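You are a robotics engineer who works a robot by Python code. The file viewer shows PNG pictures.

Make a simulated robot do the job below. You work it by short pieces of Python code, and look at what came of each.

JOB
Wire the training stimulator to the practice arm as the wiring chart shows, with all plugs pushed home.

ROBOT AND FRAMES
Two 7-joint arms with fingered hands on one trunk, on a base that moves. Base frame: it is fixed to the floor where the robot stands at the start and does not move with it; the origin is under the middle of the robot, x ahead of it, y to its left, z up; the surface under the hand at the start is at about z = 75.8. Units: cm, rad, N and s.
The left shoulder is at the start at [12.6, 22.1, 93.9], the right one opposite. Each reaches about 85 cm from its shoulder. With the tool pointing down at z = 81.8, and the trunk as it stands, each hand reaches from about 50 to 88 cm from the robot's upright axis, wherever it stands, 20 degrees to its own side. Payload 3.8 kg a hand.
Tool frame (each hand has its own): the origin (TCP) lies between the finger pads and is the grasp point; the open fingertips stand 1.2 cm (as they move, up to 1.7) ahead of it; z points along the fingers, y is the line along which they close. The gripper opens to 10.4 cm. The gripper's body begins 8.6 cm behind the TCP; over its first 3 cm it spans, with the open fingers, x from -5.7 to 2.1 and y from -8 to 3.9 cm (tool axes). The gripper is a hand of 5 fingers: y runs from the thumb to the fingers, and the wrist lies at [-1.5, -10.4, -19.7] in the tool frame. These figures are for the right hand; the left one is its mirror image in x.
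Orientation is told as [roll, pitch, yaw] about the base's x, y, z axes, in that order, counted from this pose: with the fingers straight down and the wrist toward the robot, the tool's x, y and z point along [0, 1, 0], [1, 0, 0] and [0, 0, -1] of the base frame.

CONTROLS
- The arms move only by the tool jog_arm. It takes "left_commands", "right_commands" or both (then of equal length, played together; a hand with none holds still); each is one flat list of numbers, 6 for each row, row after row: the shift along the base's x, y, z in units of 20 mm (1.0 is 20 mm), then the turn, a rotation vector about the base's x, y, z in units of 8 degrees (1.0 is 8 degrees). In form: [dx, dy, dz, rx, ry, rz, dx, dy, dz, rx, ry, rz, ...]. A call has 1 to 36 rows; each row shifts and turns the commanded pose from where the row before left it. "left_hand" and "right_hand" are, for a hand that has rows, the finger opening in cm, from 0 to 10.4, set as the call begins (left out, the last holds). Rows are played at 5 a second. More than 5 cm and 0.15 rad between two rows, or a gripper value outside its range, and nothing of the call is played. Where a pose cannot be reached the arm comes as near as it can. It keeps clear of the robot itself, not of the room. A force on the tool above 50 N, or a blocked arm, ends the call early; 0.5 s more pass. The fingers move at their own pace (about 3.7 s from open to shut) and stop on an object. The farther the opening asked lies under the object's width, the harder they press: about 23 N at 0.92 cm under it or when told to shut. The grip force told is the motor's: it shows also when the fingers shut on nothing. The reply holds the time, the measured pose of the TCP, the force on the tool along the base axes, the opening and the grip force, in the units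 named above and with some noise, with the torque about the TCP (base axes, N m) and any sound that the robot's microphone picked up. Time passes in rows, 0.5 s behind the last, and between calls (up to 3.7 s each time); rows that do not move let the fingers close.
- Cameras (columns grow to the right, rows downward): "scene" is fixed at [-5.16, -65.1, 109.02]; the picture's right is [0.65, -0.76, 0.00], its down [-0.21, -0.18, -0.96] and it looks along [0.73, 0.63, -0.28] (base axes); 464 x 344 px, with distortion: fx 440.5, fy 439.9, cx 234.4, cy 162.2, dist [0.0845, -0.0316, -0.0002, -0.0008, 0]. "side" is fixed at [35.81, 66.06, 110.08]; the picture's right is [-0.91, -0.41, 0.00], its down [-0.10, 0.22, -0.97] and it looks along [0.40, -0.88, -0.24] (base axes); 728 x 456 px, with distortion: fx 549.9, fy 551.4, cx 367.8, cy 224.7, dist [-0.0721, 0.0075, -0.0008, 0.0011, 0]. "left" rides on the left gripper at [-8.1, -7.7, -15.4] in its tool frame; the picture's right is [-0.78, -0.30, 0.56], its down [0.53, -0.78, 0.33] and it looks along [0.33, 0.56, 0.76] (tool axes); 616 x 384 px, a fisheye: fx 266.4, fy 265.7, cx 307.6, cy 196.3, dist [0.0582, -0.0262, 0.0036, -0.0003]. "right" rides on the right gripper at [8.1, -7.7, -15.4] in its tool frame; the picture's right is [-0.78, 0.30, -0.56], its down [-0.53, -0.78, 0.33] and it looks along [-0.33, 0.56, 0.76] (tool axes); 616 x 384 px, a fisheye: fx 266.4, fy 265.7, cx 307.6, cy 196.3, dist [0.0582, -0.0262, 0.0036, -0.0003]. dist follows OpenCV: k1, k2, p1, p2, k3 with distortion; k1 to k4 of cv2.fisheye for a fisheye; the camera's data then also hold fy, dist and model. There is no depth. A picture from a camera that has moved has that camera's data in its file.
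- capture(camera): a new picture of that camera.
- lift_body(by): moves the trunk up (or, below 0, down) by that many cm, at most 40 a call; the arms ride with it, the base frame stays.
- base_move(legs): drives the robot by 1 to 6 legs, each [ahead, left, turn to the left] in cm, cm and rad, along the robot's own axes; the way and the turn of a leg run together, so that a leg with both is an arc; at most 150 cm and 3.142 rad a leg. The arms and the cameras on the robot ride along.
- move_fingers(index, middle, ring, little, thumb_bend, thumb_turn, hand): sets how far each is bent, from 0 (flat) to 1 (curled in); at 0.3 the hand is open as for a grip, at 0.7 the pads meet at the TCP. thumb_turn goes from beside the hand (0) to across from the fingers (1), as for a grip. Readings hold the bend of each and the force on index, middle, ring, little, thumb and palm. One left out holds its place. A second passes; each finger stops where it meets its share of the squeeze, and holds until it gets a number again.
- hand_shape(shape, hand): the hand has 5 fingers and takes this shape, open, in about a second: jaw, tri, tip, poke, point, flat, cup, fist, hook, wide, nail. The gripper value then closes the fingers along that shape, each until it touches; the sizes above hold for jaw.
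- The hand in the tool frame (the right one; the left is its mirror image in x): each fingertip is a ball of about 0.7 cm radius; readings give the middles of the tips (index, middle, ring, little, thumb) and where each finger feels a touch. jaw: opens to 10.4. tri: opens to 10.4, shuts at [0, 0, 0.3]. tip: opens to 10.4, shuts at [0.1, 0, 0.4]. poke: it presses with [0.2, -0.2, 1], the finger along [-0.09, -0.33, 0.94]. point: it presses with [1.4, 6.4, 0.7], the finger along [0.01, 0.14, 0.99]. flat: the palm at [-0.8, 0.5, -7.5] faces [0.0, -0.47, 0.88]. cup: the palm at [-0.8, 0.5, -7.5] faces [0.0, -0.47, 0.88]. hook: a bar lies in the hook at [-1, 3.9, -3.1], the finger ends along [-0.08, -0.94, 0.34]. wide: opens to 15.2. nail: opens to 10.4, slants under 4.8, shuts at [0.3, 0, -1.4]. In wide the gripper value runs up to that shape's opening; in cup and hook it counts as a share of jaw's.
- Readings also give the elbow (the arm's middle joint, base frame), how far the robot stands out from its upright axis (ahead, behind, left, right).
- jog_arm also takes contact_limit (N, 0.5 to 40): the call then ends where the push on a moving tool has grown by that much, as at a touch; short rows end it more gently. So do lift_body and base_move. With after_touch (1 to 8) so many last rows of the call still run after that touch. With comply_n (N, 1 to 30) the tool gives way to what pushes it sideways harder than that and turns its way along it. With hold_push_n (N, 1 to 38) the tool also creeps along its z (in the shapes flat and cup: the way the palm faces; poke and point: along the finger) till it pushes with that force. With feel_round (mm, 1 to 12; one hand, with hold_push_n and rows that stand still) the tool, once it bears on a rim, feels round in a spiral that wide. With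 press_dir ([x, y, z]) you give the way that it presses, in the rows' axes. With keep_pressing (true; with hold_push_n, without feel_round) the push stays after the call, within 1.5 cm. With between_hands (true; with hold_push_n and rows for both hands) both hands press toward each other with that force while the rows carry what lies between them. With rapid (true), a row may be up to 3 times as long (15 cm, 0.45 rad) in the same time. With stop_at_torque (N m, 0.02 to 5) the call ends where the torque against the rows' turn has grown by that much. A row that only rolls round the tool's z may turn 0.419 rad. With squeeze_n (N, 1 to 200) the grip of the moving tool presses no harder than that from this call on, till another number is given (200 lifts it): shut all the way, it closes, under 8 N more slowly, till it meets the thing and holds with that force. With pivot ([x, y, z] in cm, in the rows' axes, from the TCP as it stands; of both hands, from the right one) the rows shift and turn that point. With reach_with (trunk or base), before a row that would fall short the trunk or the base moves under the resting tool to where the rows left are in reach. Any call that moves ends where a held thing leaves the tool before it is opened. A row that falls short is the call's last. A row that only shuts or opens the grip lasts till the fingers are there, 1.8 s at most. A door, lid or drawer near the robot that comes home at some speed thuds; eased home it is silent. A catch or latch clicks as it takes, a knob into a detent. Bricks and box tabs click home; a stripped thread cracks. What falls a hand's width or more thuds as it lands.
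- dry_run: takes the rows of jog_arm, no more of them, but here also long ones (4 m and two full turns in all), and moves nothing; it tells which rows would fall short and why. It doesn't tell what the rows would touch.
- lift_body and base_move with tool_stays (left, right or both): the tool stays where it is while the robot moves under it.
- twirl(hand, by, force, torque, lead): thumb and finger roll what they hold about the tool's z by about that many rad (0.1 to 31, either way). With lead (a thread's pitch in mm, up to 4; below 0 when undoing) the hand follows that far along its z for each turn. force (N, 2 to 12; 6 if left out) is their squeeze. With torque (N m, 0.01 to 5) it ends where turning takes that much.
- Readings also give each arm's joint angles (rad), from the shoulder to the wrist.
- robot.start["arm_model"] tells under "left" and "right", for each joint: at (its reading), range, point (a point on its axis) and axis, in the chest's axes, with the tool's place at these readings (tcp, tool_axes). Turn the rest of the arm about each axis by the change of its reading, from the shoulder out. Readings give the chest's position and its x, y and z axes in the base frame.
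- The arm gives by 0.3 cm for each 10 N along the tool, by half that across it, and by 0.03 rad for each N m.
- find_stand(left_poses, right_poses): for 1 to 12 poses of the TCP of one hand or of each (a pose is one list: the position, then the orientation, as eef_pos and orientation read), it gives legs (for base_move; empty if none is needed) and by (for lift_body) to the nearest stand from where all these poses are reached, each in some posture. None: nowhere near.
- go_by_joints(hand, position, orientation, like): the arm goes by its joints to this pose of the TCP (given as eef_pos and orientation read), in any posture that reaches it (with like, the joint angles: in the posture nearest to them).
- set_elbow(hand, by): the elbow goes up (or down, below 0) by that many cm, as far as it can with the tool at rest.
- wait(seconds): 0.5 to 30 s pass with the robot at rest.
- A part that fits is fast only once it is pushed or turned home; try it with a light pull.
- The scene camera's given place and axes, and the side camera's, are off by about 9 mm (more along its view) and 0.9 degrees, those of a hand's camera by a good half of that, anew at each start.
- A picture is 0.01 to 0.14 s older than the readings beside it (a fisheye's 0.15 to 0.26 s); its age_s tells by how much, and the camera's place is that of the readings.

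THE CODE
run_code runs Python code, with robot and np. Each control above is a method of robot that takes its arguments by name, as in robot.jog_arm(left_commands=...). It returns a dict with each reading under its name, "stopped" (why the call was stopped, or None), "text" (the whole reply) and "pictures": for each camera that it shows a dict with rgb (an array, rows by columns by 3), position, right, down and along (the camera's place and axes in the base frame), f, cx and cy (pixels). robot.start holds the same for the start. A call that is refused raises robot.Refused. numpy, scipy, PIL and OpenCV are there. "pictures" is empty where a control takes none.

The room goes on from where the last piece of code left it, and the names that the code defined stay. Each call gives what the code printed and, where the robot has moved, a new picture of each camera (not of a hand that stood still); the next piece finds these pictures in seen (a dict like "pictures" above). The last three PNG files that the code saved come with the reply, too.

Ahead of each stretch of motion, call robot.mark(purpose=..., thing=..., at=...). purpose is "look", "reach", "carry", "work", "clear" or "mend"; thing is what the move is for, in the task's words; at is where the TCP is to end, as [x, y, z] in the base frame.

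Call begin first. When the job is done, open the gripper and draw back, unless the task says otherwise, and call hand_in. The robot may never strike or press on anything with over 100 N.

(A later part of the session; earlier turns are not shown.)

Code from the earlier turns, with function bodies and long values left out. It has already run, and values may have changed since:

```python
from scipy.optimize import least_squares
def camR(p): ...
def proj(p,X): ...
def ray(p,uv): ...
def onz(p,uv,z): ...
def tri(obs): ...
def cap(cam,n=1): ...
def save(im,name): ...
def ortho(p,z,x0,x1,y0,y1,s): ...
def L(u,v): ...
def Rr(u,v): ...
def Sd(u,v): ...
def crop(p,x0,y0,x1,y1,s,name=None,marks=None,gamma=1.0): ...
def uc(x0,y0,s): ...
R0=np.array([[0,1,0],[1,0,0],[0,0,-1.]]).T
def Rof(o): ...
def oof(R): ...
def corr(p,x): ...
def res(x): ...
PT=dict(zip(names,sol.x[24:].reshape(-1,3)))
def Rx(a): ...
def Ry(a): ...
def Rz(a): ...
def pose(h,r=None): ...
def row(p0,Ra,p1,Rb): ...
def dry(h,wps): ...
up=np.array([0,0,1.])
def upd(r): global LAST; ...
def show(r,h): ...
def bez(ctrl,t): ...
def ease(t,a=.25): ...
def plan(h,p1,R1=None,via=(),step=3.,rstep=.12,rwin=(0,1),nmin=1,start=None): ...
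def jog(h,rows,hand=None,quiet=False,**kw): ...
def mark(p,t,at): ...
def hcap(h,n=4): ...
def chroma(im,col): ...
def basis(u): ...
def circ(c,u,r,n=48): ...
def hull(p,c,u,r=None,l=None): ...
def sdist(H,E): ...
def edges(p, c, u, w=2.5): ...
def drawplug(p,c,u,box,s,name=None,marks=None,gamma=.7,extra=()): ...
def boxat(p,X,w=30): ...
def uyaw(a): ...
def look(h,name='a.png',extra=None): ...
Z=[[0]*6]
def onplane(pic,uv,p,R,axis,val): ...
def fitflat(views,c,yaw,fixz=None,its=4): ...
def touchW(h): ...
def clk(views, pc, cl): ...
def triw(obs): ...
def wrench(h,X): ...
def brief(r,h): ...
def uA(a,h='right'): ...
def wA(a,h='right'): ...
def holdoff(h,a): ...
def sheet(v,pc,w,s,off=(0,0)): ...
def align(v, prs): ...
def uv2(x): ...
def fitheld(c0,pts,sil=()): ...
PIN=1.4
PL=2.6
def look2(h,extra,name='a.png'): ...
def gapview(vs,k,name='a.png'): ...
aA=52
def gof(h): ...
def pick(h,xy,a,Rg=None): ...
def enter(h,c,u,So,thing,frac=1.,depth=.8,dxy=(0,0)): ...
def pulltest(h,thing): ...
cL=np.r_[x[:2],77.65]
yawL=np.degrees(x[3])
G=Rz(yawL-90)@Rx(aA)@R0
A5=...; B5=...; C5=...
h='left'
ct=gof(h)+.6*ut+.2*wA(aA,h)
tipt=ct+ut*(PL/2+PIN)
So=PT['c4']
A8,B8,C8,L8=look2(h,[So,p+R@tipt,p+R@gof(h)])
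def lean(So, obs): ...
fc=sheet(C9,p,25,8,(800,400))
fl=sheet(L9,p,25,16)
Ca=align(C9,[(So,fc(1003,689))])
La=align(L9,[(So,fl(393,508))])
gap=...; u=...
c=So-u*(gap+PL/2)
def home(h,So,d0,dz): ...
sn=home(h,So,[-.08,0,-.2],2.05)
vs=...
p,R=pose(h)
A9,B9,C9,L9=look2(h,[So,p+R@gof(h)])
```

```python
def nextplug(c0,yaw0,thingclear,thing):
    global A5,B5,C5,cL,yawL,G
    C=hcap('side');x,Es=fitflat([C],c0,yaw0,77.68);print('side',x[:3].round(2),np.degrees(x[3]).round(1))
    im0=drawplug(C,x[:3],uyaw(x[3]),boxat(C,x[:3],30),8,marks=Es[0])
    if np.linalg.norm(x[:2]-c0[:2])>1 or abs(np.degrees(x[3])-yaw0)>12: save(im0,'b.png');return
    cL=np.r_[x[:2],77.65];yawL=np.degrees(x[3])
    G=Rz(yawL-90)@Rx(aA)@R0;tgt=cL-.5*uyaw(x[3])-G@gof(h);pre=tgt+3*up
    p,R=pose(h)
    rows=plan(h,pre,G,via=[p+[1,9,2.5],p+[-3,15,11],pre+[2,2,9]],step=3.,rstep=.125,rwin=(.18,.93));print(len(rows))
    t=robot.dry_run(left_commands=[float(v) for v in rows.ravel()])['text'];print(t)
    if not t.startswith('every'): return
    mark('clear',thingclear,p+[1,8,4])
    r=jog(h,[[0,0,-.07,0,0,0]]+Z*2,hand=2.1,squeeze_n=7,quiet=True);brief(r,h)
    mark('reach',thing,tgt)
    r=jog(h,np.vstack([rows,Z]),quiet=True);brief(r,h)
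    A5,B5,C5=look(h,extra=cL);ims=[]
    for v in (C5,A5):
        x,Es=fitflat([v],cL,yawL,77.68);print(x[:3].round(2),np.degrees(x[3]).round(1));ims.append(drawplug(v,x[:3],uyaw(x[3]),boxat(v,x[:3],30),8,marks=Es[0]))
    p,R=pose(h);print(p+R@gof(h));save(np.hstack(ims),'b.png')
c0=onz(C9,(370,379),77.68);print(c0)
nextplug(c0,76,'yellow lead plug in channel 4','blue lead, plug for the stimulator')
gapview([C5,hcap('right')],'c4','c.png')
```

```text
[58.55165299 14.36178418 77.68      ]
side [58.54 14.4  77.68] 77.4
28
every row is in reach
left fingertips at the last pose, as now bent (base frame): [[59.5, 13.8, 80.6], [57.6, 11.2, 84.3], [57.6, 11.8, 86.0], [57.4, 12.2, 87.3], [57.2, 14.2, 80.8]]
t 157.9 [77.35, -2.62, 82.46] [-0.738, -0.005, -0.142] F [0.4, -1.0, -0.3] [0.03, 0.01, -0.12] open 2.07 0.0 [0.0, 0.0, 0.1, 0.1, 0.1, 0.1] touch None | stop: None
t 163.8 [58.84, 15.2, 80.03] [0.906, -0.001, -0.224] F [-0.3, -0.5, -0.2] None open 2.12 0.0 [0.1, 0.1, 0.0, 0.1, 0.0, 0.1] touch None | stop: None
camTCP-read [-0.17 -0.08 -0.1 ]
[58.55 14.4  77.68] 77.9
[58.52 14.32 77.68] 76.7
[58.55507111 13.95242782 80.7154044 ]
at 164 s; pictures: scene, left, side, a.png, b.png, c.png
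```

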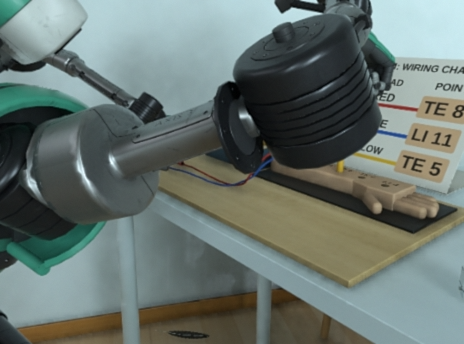

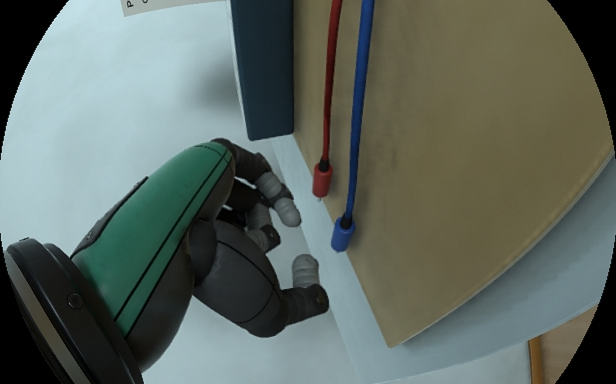

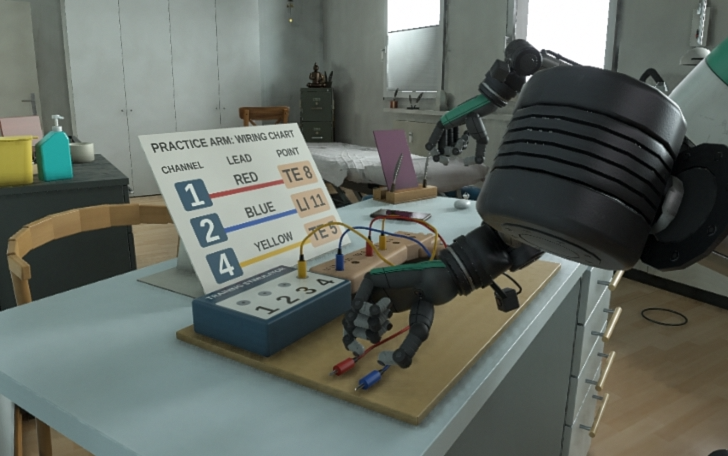

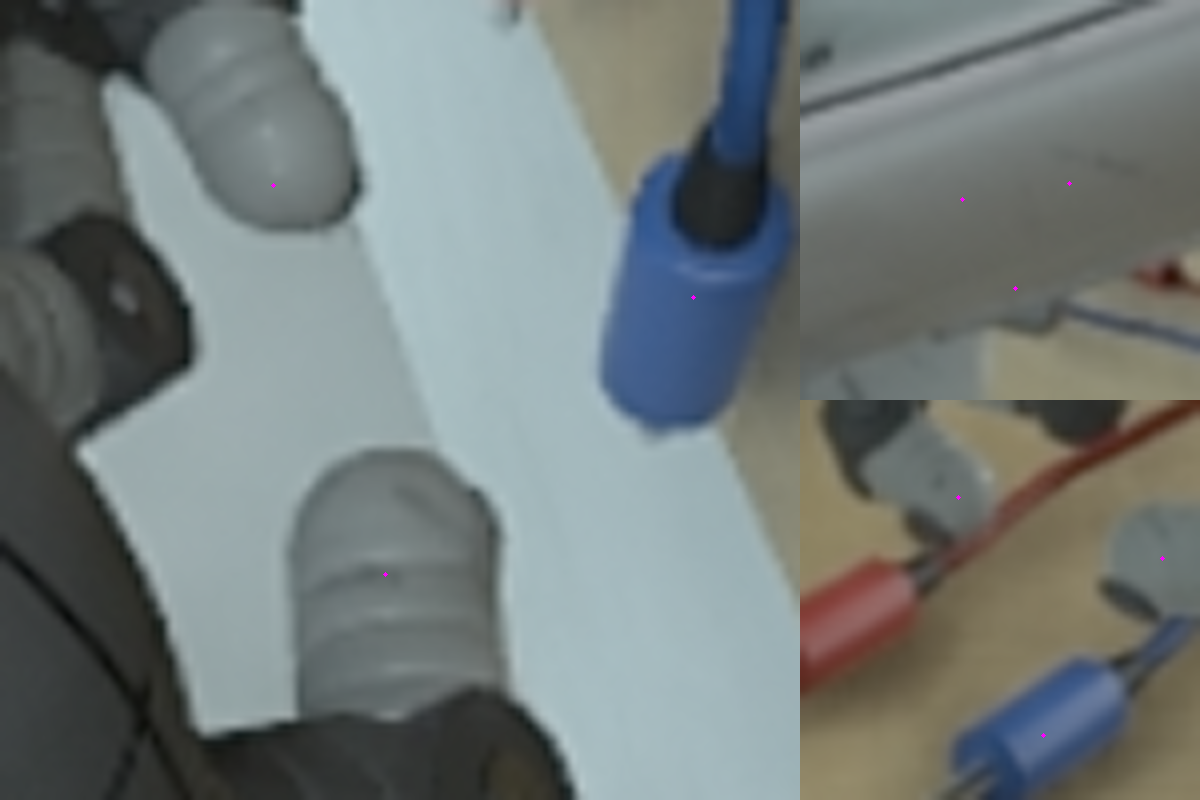

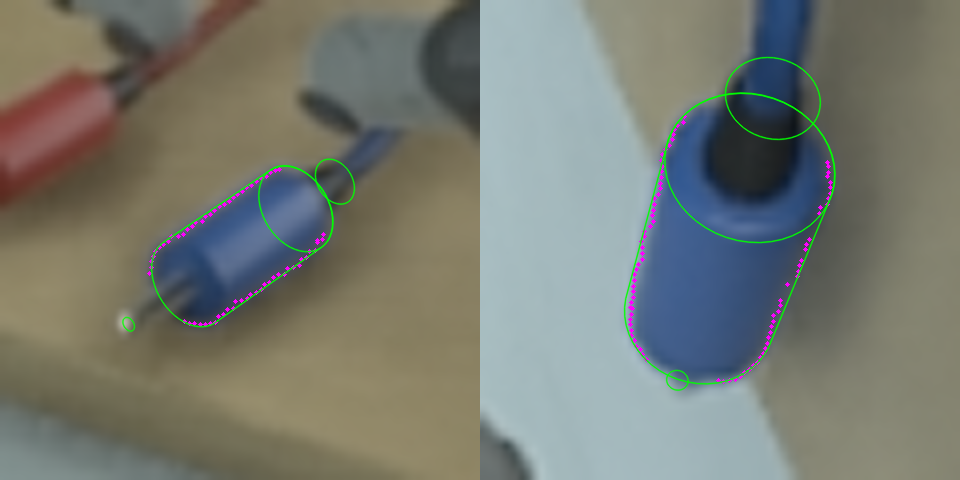

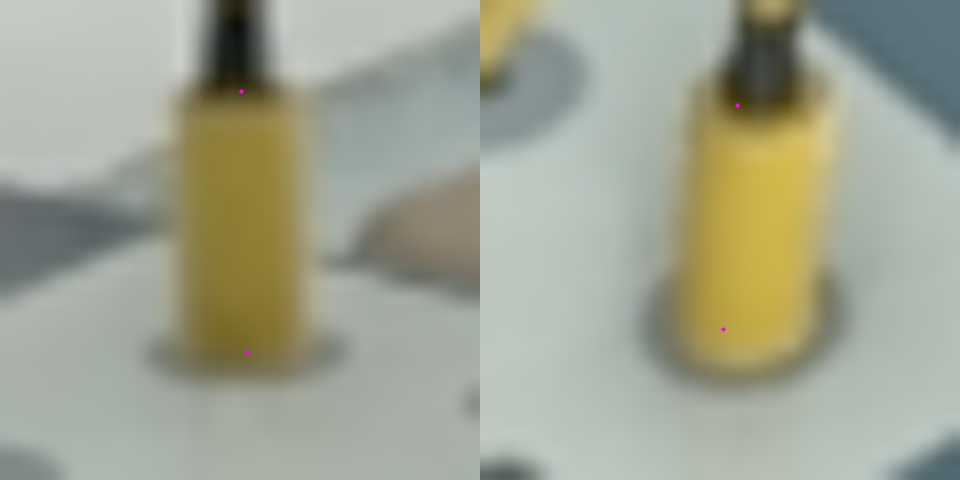

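```python
def fetch(xy,k,thing):
    global A8,B8,C8,L8,So,ct,tipt
    ut=uA(49,h);ct=gof(h)+.55*ut+.22*wA(49,h)+[0,-.1,0];tipt=ct+ut*(PL/2+PIN)
    I=Rz(-8)@Rx(-40)@R0;So=PT[k]
    hov=So+[0,0,1.0]-I@tipt
    if pick(h,xy,aA):
        look(h,'c.png')
        mark('carry',thing,hov-2.3*up)
        p,R=pose(h)
        r=jog(h,plan(h,p+3.5*up,step=1.0),quiet=True);brief(r,h);off=holdoff(h,aA);print(off)
        if abs(off)<.32:
            p,R=pose(h)
            rows=plan(h,hov,I,via=[p+[0,0,9],hov+[-2,7,5]],step=2.4,rstep=.125,rwin=(0.03,.85));print(len(rows))
            t=robot.dry_run(left_commands=[float(v) for v in rows.ravel()])['text'];print(t)
            if t.startswith('every'):
                r=jog(h,np.vstack([rows,Z]),quiet=True);brief(r,h);touchW(h);print(holdoff(h,aA))
    p,R=pose(h)
    A8,B8,C8,L8=look2(h,[So,p+R@tipt,p+R@gof(h)])
fetch([58.42,13.84],'c2','blue lead plug to channel 2')
```

```text
t 165.3 [58.6, 15.07, 77.21] [0.903, -0.004, -0.226] F [-1.1, 0.3, 0.2] None open 2.12 0.1 [0.1, 0.1, 0.0, 0.0, 0.0, 0.0] touch None | stop: None
tipsW [[59.98, 13.58, 77.9], [56.51, 14.26, 78.0]] touchW None
t 166.8 [58.59, 15.09, 77.06] [0.903, -0.002, -0.224] F [0.0, 0.0, 4.8] [0.09, 0.26, 2.89] open 1.5 1.0 [3.4, 0.0, 0.1, 0.0, 1.6, 0.0] touch [[-0.67, 0.91, -0.82], None, None, None, [-0.81, -0.92, -0.94]] | stop: None
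tipsW [[59.66, 13.47, 77.72], [56.93, 14.03, 77.96]] touchW [[59.24, 13.86, 77.04], None, None, None, [57.42, 14.09, 77.0]]
t 167.9 [58.62, 15.1, 77.09] [0.903, -0.002, -0.226] F [0.5, -0.3, 3.0] [0.78, -0.05, 3.24] open 1.04 7.1 [6.8, 0.0, 0.0, 0.0, 4.6, 0.0] touch [[-0.4, 0.68, -1.04], None, None, None, [-0.21, -0.57, -1.34]] | stop: None
tipsW [[59.49, 13.59, 77.75], [57.12, 13.99, 77.9]] touchW [[59.04, 13.91, 77.42], None, None, None, [57.8, 14.08, 77.75]]
camTCP-read [-0.12 -0.27 -0.12]
t 169.4 [58.51, 15.1, 80.52] [0.904, -0.001, -0.226] F [0.1, -0.1, -0.2] None open 1.0 3.3 [2.5, 0.1, 0.1, 0.1, 2.4, 0.1] touch [[-0.43, 0.65, -1.44], None, None, None, [-0.35, -0.62, -1.44]] | stop: None
0.1041648907516845
25
every row is in reach
left fingertips at the last pose, as now bent (base frame): [[79.8, 6.2, 86.2], [78.7, 9.8, 88.5], [78.8, 11.5, 88.0], [78.8, 12.7, 87.8], [77.5, 6.7, 86.3]]
t 175.1 [78.56, 5.7, 85.02] [-0.698, 0.007, -0.14] F [0.5, 0.4, 0.1] None open 1.0 3.1 [2.4, 0.0, 0.0, 0.0, 2.5, 0.0] touch [[-0.25, 0.51, -1.21], None, None, None, [-0.31, -0.55, -1.38]] | stop: None
tipsW [[79.84, 6.22, 86.27], [77.51, 6.72, 86.26]] touchW [[79.15, 6.21, 86.1], None, None, None, [78.11, 6.42, 86.28]]
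0.10675462177716556
at 175 s; pictures: scene, left, side, c.png, a.png, b.png
```

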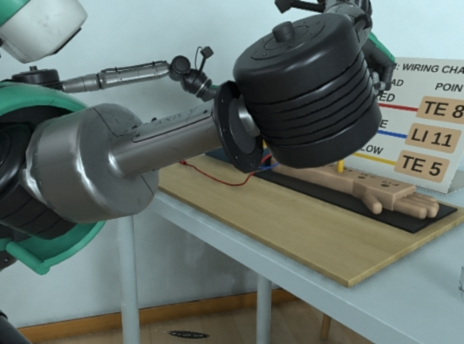

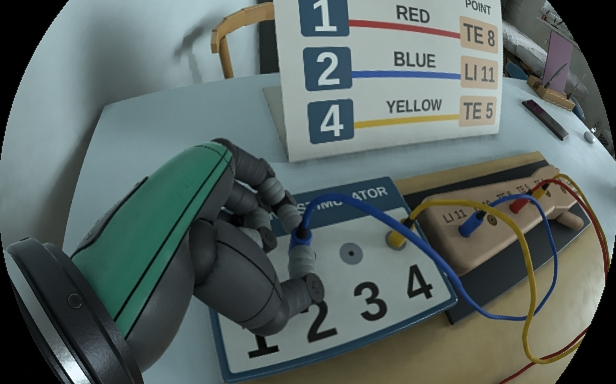

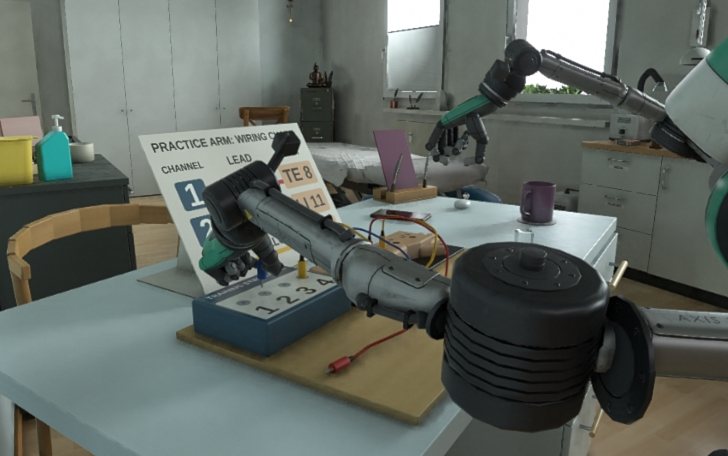

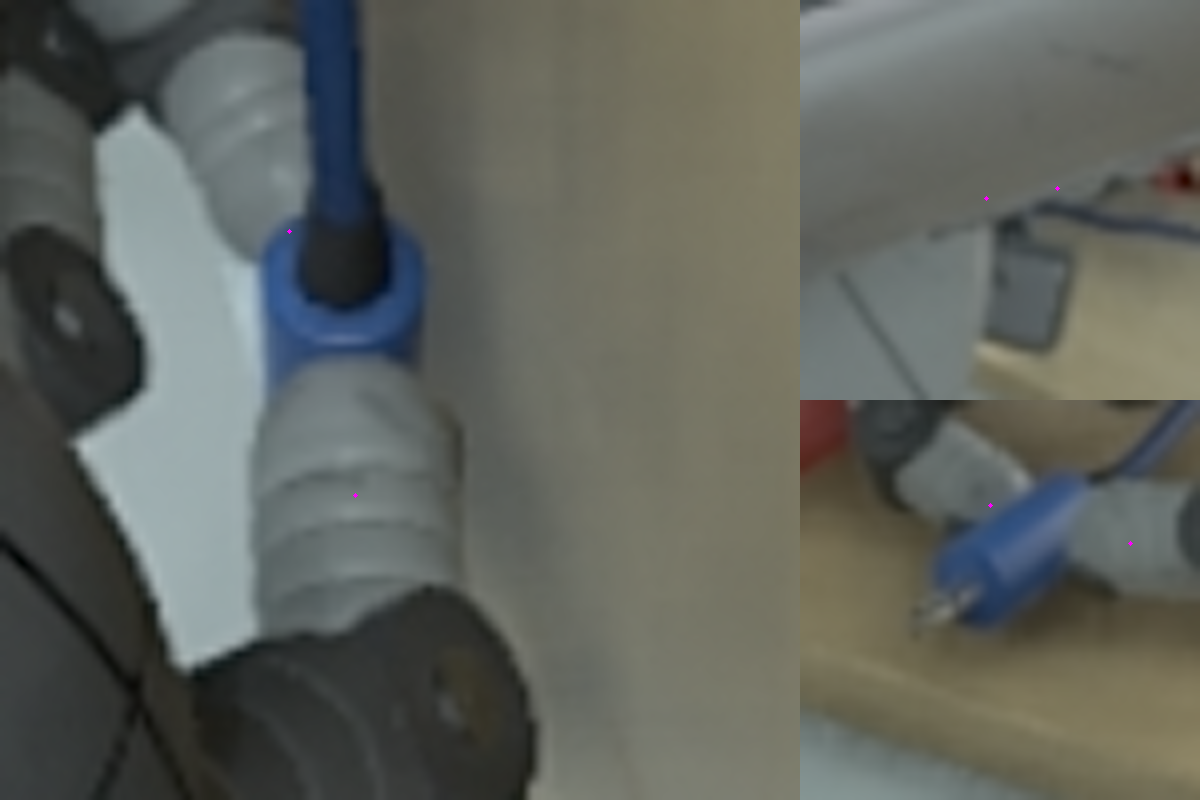

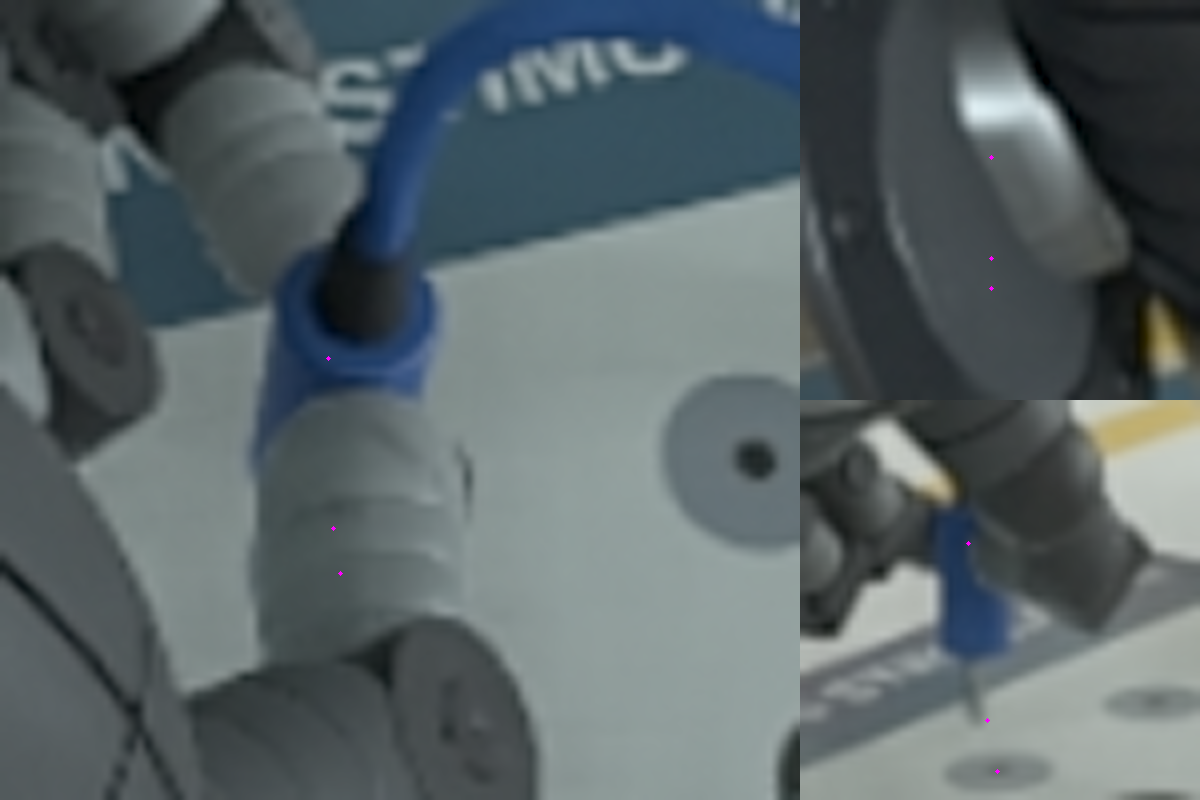

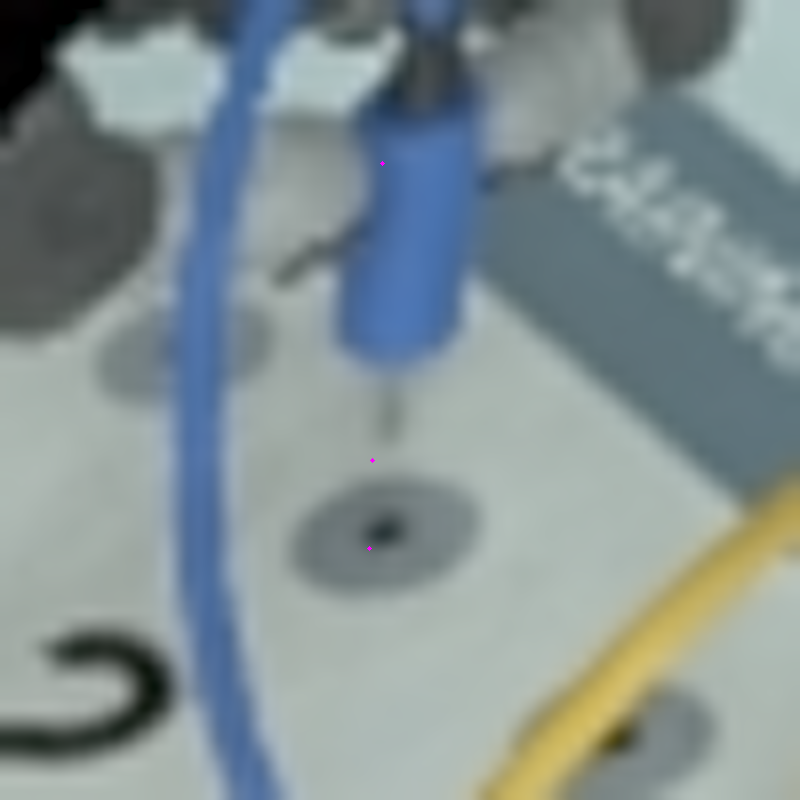

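```python
p,R=pose(h);fa=sheet(A8,p,50,8);fc=sheet(C8,p,25,8,(800,400));fl=sheet(L8,p,25,16)
Ca=align(C8,[(So,fc(998,772))]);La=align(L8,[(So,fl(385,536))]);Aa=align(A8,[(PT['c3'],fa(756,461))])
c,u=fitheld(p+R@ct,[(Ca,PL/2,fc(973,650),.3),(Ca,PL/2+PIN,fc(977,726),.4),(Ca,-PL/2,fc(969,510),.6),(La,PL/2,fl(396,330),.4),(La,-PL/2,fl(422,113),.4),(La,PL/2+PIN,fl(385,445),.4),(La,-PL/2-.9,fl(432,35),.4),(Aa,-PL/2,fa(357,313),1.)],[(Aa,[fa(252,465),fa(265,370),fa(424,385)])])
print(So,(c-p)@R,u@R)
save(np.hstack([drawplug(v,c,u,boxat(v,c-up,w),240//w,marks=proj(v,So)) for v,w in((Aa,30),(Ca,20),(La,20))]),'c.png')
```

```text
align [0.02 0.01 0.01]
align [-0.15  0.05 -0.07]
align [ 0.01  0.03 -0.01]
c [78.72  6.27 85.55] u [-0.009  0.053 -0.999] tip [78.69  6.41 82.86] res [ 0.7  1.3 -0.2  1.4  0.6 -0.5  0.7  0.3 -0.1 -1.5  1.1  0.5 -0.2 -2.2
  0.3 -0.9 -0.4 -1.5 -2.  -0.1  0.4]
[78.42910916  6.19126898 82.05667166] [ 0.10291091  0.07453651 -0.78310264] [ 0.68122175 -0.00927727  0.73201834]
at 175 s; pictures: c.png
```

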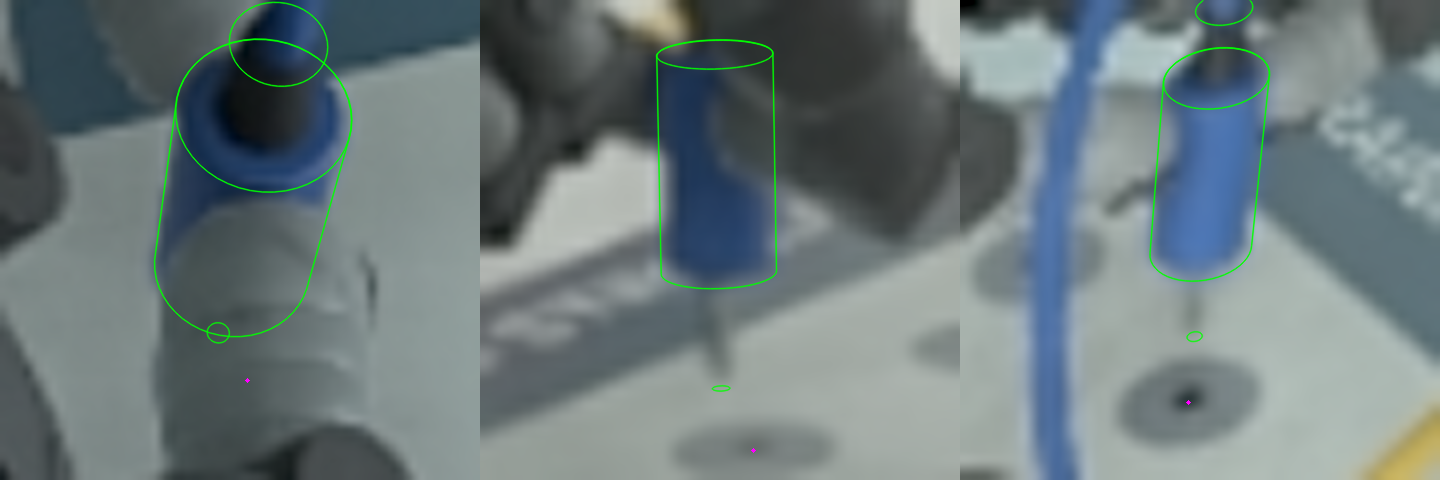

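```python
enter(h,c,u,So,'blue lead plug into channel 2',frac=.3,dxy=(-.02,-.03))
p,R=pose(h)
A9,B9,C9,L9=look2(h,[So,So+3*up,p+R@gof(h)])
```

```text
pin meets face at TCP z 84.23
t 178.5 [78.32, 5.48, 83.36] [-0.712, -0.002, -0.141] F [0.6, -0.7, 2.1] [0.78, -0.32, 1.8] open 1.01 6.1 [4.6, 0.0, 0.1, 0.0, 4.3, 0.0] touch [[-0.07, 0.67, -1.11], None, None, None, [-0.3, -0.43, -1.4]] | stop: None
tipsW [[79.6, 6.02, 84.61], [77.44, 6.46, 84.78]] touchW [[79.08, 6.05, 84.25], None, None, None, [77.99, 6.22, 84.62]]
at 179 s; pictures: scene, left, side, a.png, b.png
```

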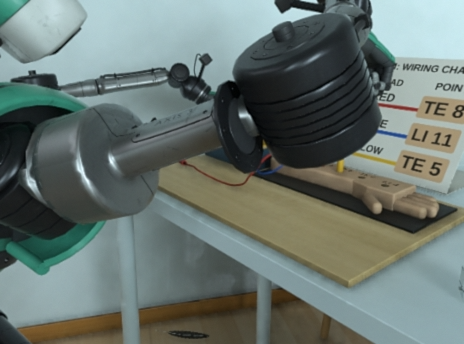

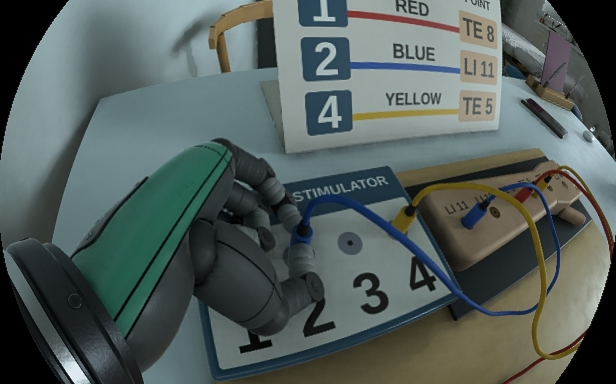

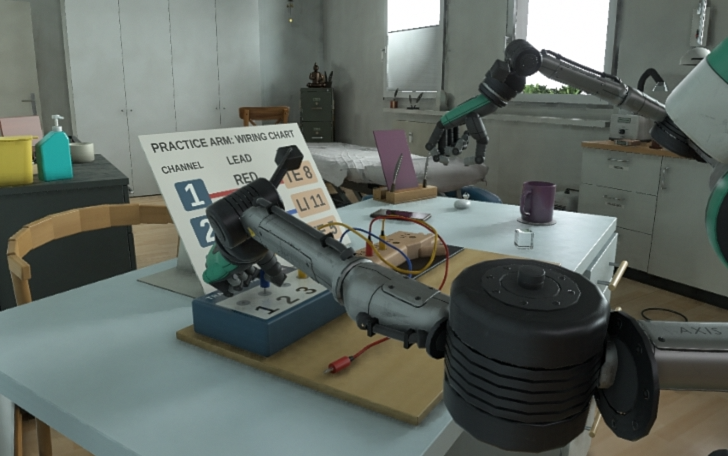

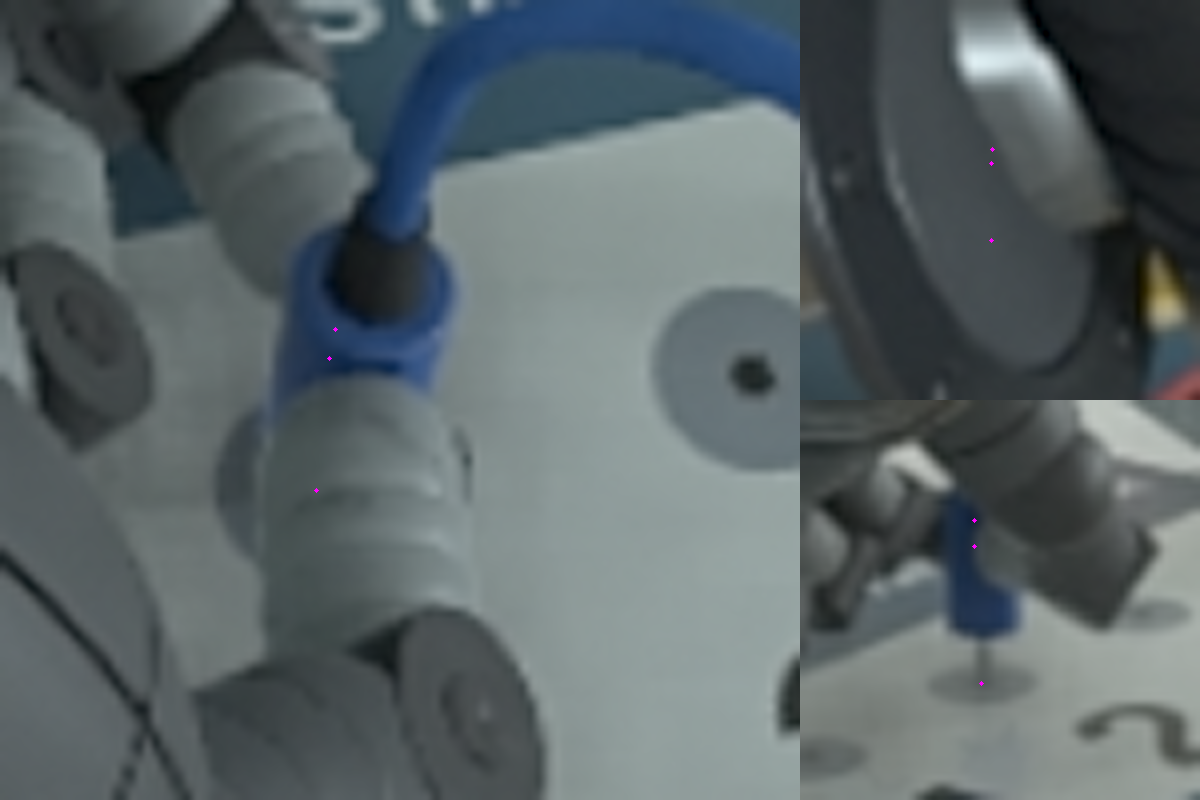

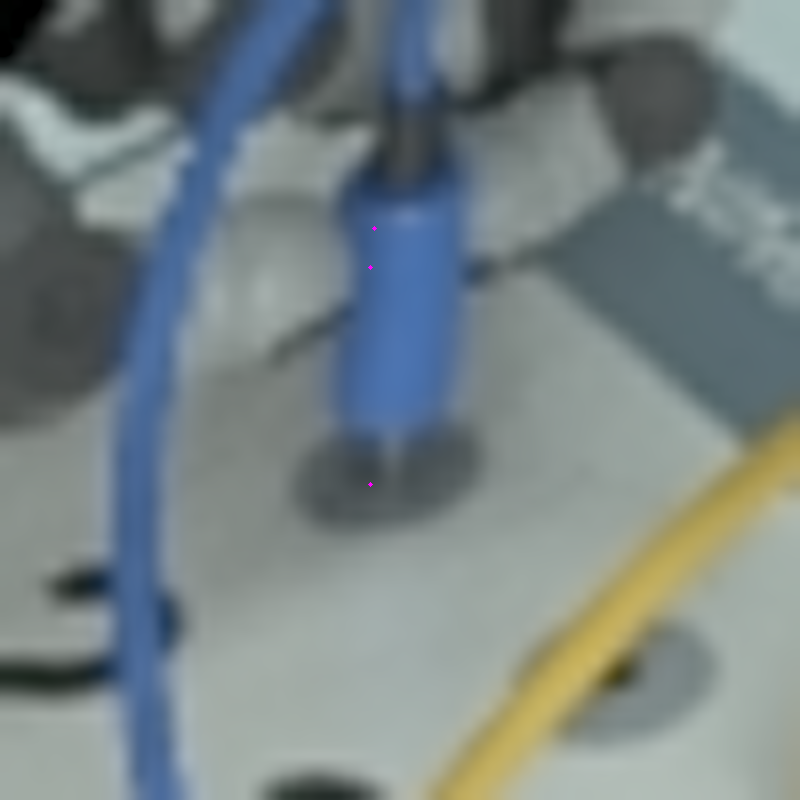

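```python
sn=home(h,So,[0,.12,-.25],2.05)
vs=[hcap('side',8),hcap('right',8)]
if sn:
    ok=pulltest(h,'the blue plug in channel 2');vs+=[hcap('side',8),hcap('right',8)]
p,R=pose(h)
A9,B9,C9,L9=look2(h,[So,p+R@gof(h)]);gapview(vs,'c2','b.png')
```

```text
t 180.6 [78.24, 5.65, 82.22] [-0.717, -0.01, -0.14] F [2.6, 1.4, 16.4] [2.42, 0.82, 16.15] open 1.05 22.4 [24.4, 0.0, 0.1, 0.0, 22.4, 0.0] touch [[-0.06, 0.74, -0.9], None, None, None, [-0.19, -0.53, -1.15]] | stop: None
  >> heard: snap
tipsW [[79.51, 6.19, 83.48], [77.23, 6.53, 83.67]] touchW [[79.04, 6.09, 82.95], None, None, None, [77.79, 6.33, 83.21]]
F [ 2.42  0.82 16.15] M at socket [ 0.011 -0.006 -0.028]
t 182.5 [78.49, 5.63, 82.48] [-0.715, 0.0, -0.141] F [-0.2, 0.6, -2.3] [-0.52, 0.24, -2.78] open 0.9 11.8 [7.1, 0.1, 0.1, 0.1, 7.4, 0.0] touch [[-0.05, 0.57, -0.97], None, None, None, [0.02, -0.6, -1.17]] | stop: None
at 182 s; pictures: scene, left, side, a.png, b.png
```

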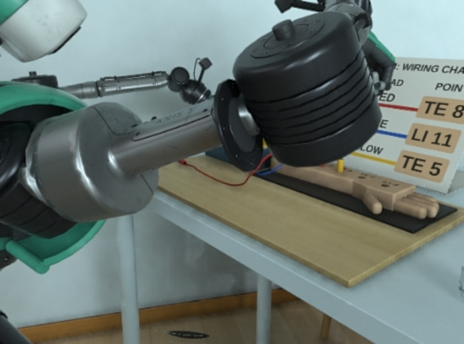

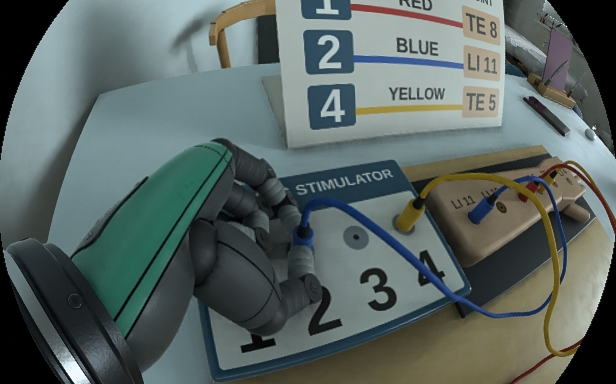

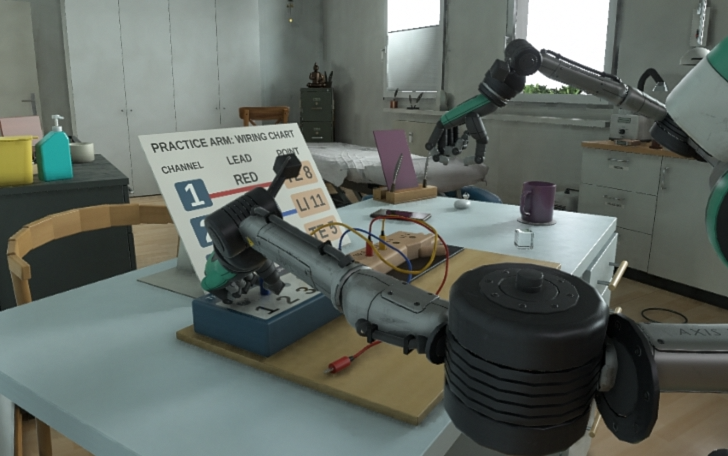

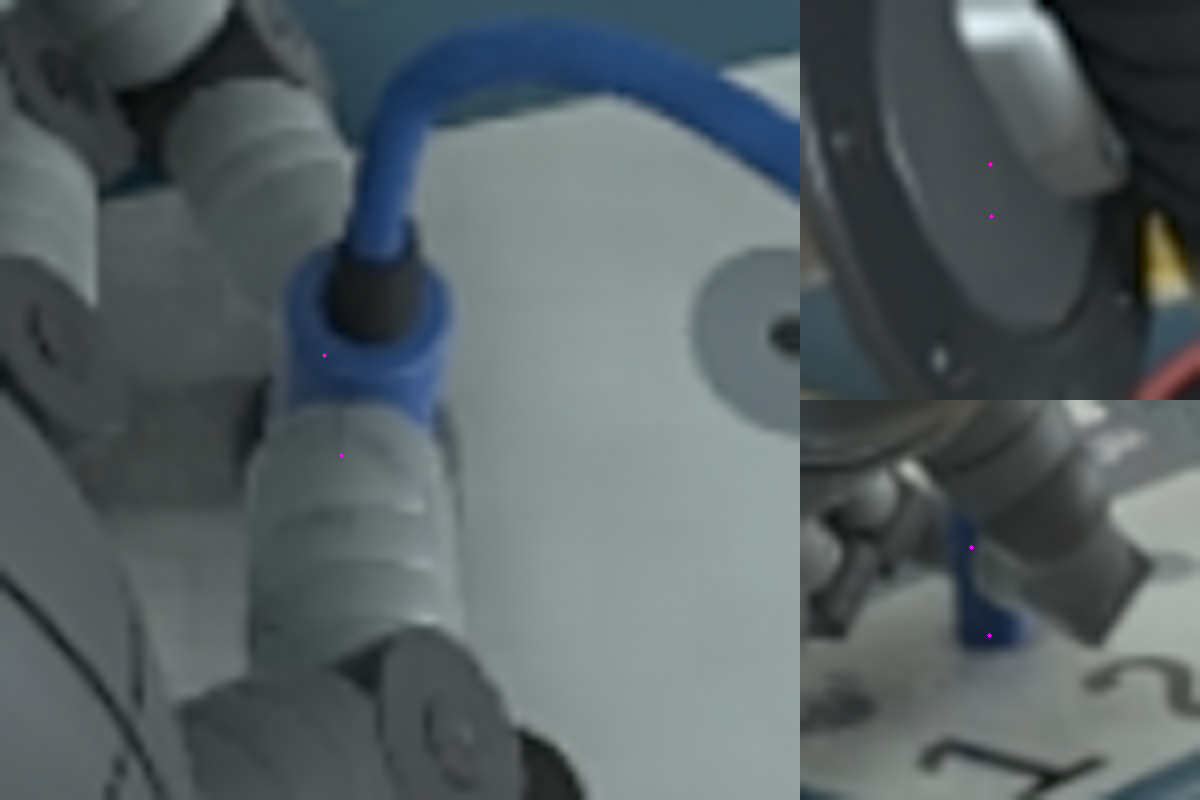

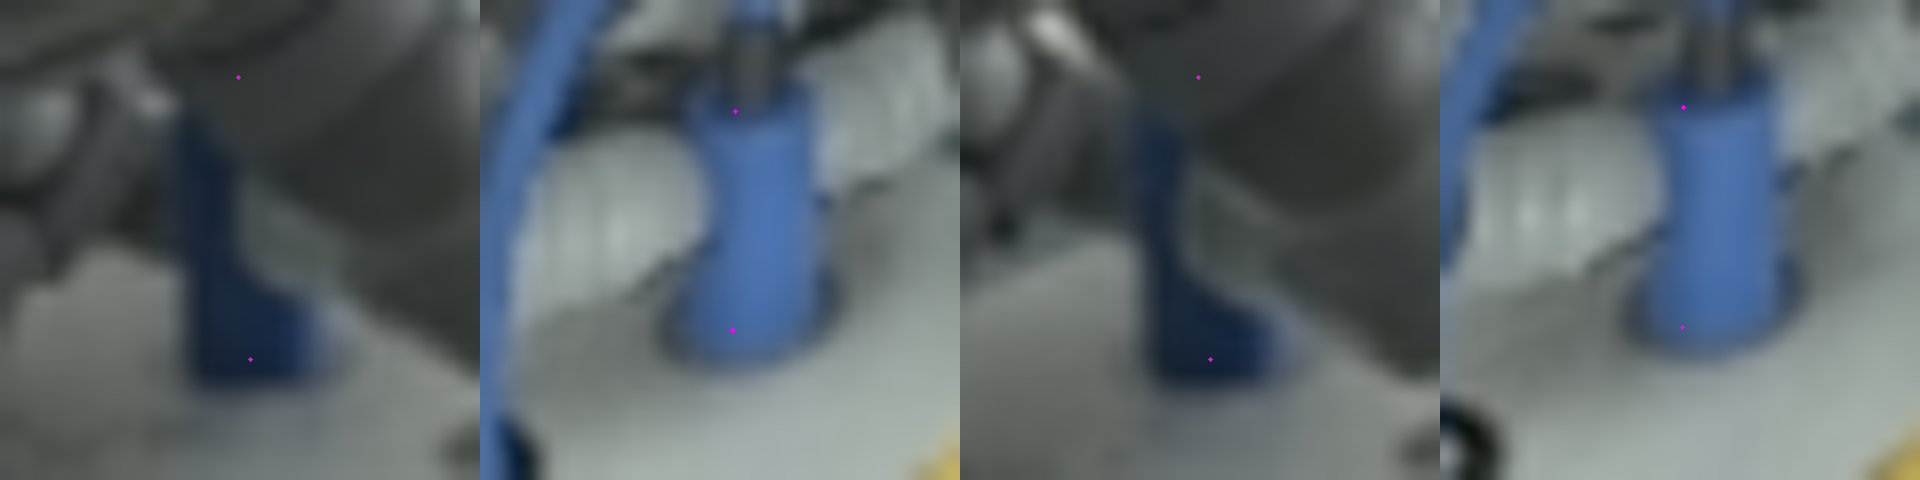

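```python
c0=onz(C9,(340,365),77.68);print(c0, tri([(A9,(556,351)),(C9,(412,272))]))
nextplug(c0,74,'blue lead plug in channel 2','red lead, plug for the stimulator')
gapview([C5,hcap('right')],'c2','c.png')
```

```text
[63.16183114 12.86622618 77.68      ] (array([61.42380227, -7.19188361, 83.41484204]), [array([ 1.7, -0.2]), array([-0.6,  0.8])])
side [63.3  12.72 77.68] 74.3
28
every row is in reach
left fingertips at the last pose, as now bent (base frame): [[64.0, 11.9, 80.6], [62.0, 9.5, 84.3], [62.0, 10.1, 85.9], [62.0, 10.4, 87.1], [61.8, 12.6, 80.8]]
t 183.6 [78.27, 5.61, 82.39] [-0.715, 0.0, -0.141] F [-0.3, 0.4, 0.1] [0.2, 0.45, -0.06] open 2.03 0.0 [0.0, 0.1, 0.0, 0.0, 0.0, 0.0] touch None | stop: None
t 189.5 [63.48, 13.26, 79.79] [0.913, -0.002, -0.273] F [0.1, 0.1, 0.3] None open 2.14 0.1 [0.0, 0.0, 0.0, 0.0, 0.1, 0.0] touch None | stop: None
camTCP-read [-0.22  0.19 -0.01]
[63.33 12.68 77.68] 73.9
[63.27 12.59 77.68] 71.6
[63.13237865 12.0234712  80.4664288 ]
at 190 s; pictures: scene, left, side, a.png, b.png, c.png
```

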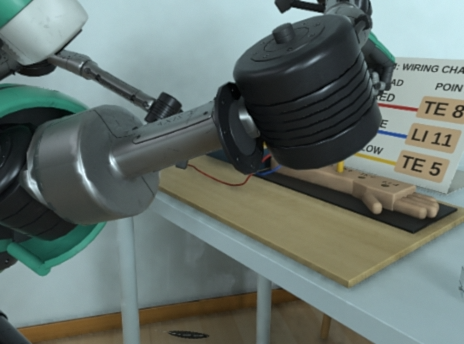

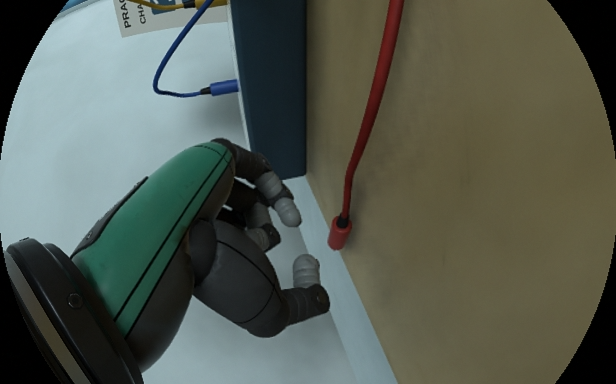

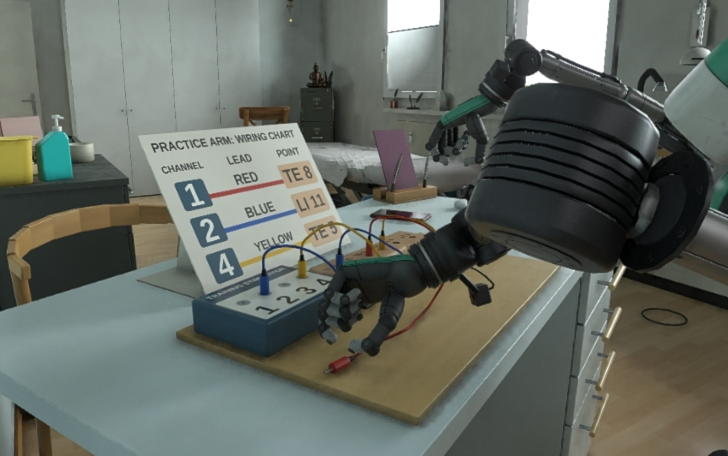

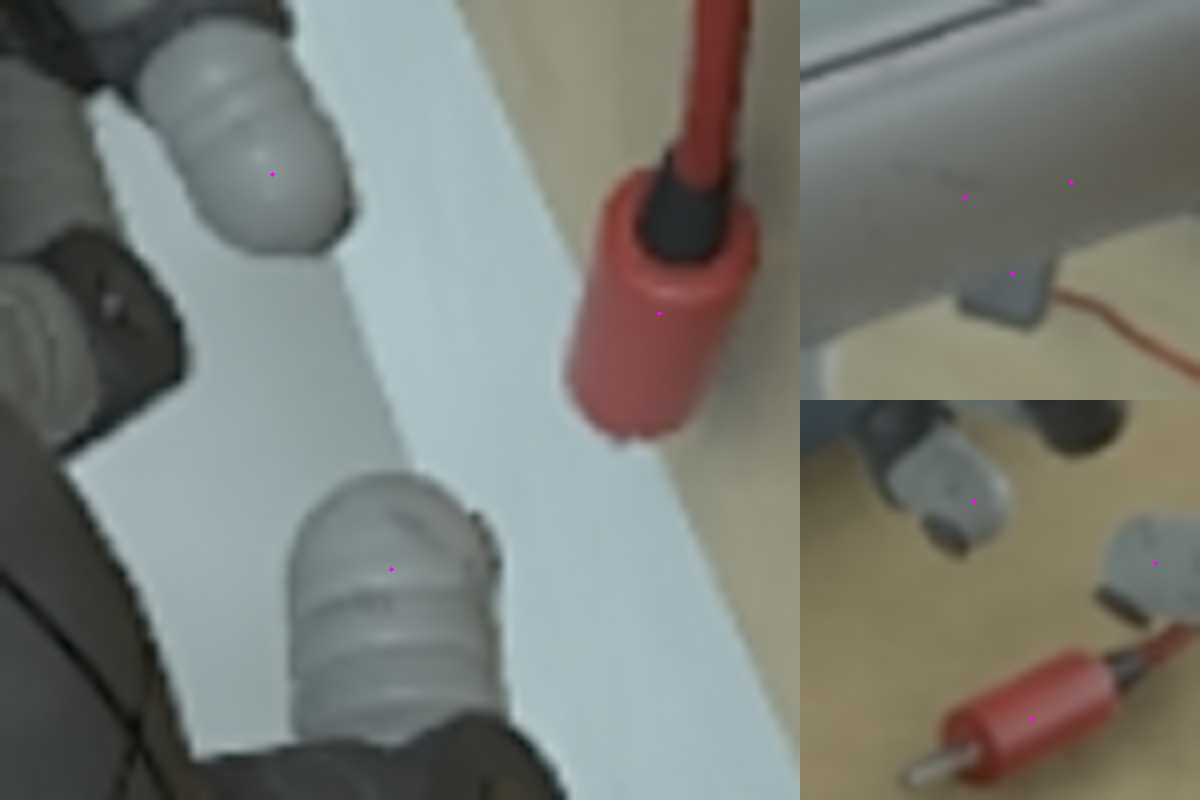

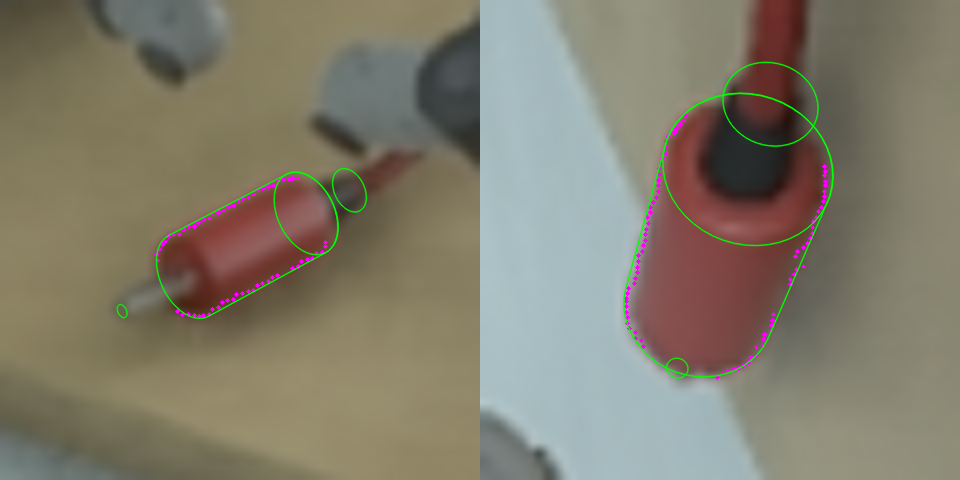

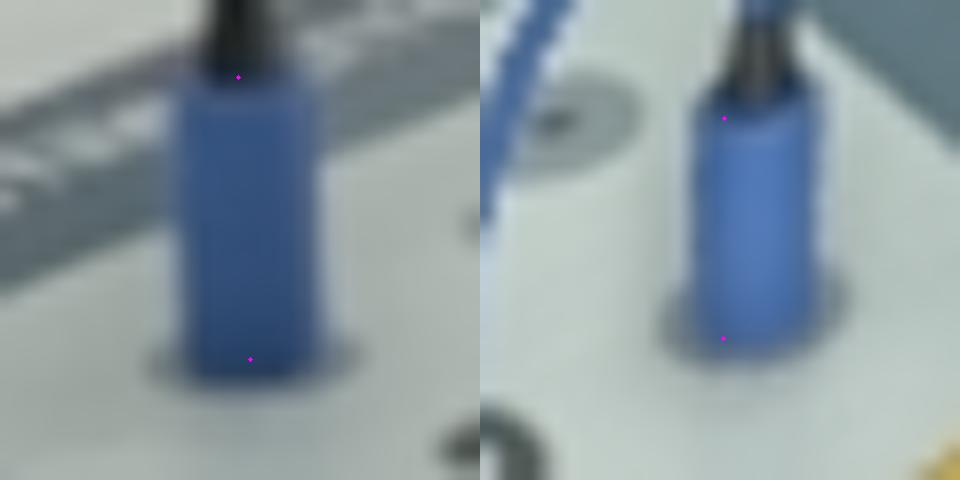

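```python
fetch([63.13,12.07],'c1','red lead plug to channel 1')
```

```text
t 190.6 [63.35, 13.47, 77.4] [0.908, 0.0, -0.274] F [0.0, 0.2, 0.2] None open 2.14 0.0 [0.0, 0.0, 0.0, 0.1, 0.0, 0.0] touch None | stop: None
tipsW [[64.71, 11.83, 78.06], [61.23, 12.7, 78.15]] touchW None
t 191.8 [63.34, 13.4, 77.06] [0.91, -0.005, -0.275] F [-0.9, 0.9, 5.8] [0.08, 0.45, 2.4] open 1.65 0.1 [3.9, 0.1, 0.1, 0.0, 2.1, 0.1] touch [[-0.7, 1.04, -0.71], None, None, None, [-0.72, -1.05, -0.83]] | stop: None
tipsW [[64.36, 11.76, 77.71], [61.44, 12.53, 77.81]] touchW [[64.07, 12.16, 76.95], None, None, None, [62.03, 12.63, 77.0]]
t 193.5 [63.33, 13.41, 77.1] [0.91, -0.004, -0.275] F [1.7, 0.5, 3.1] [0.95, 0.3, 2.66] open 0.89 6.7 [7.3, 0.0, 0.0, 0.0, 5.4, 0.0] touch [[-0.35, 0.63, -0.94], None, None, None, [-0.22, -0.64, -1.33]] | stop: None
tipsW [[64.06, 11.88, 77.75], [61.64, 12.35, 77.84]] touchW [[63.68, 12.32, 77.4], None, None, None, [62.39, 12.44, 77.74]]
camTCP-read [-0.09 -0.05  0.15]
t 194.8 [63.42, 13.51, 80.64] [0.911, -0.002, -0.275] F [-0.3, -0.4, -1.3] None open 0.73 2.7 [2.5, 0.0, 0.0, 0.0, 2.6, 0.0] touch [[-0.29, 0.49, -1.35], None, None, None, [-0.26, -0.71, -1.54]] | stop: None
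0.010465346710283116
25
every row is in reach
left fingertips at the last pose, as now bent (base frame): [[80.0, 10.2, 86.1], [79.2, 13.8, 88.5], [79.3, 15.7, 88.1], [79.3, 17.0, 87.7], [77.8, 10.7, 86.3]]
t 200.1 [78.95, 9.69, 85.09] [-0.698, 0.002, -0.141] F [0.7, -0.5, -0.7] None open 0.73 3.6 [2.6, 0.0, 0.0, 0.0, 2.7, 0.1] touch [[-0.26, 0.5, -1.28], None, None, None, [-0.3, -0.72, -1.53]] | stop: None
tipsW [[79.97, 10.2, 86.24], [77.77, 10.66, 86.44]] touchW [[79.53, 10.24, 86.24], None, None, None, [78.35, 10.54, 86.46]]
0.039031859491343086
at 200 s; pictures: scene, left, side, c.png, a.png, b.png
```

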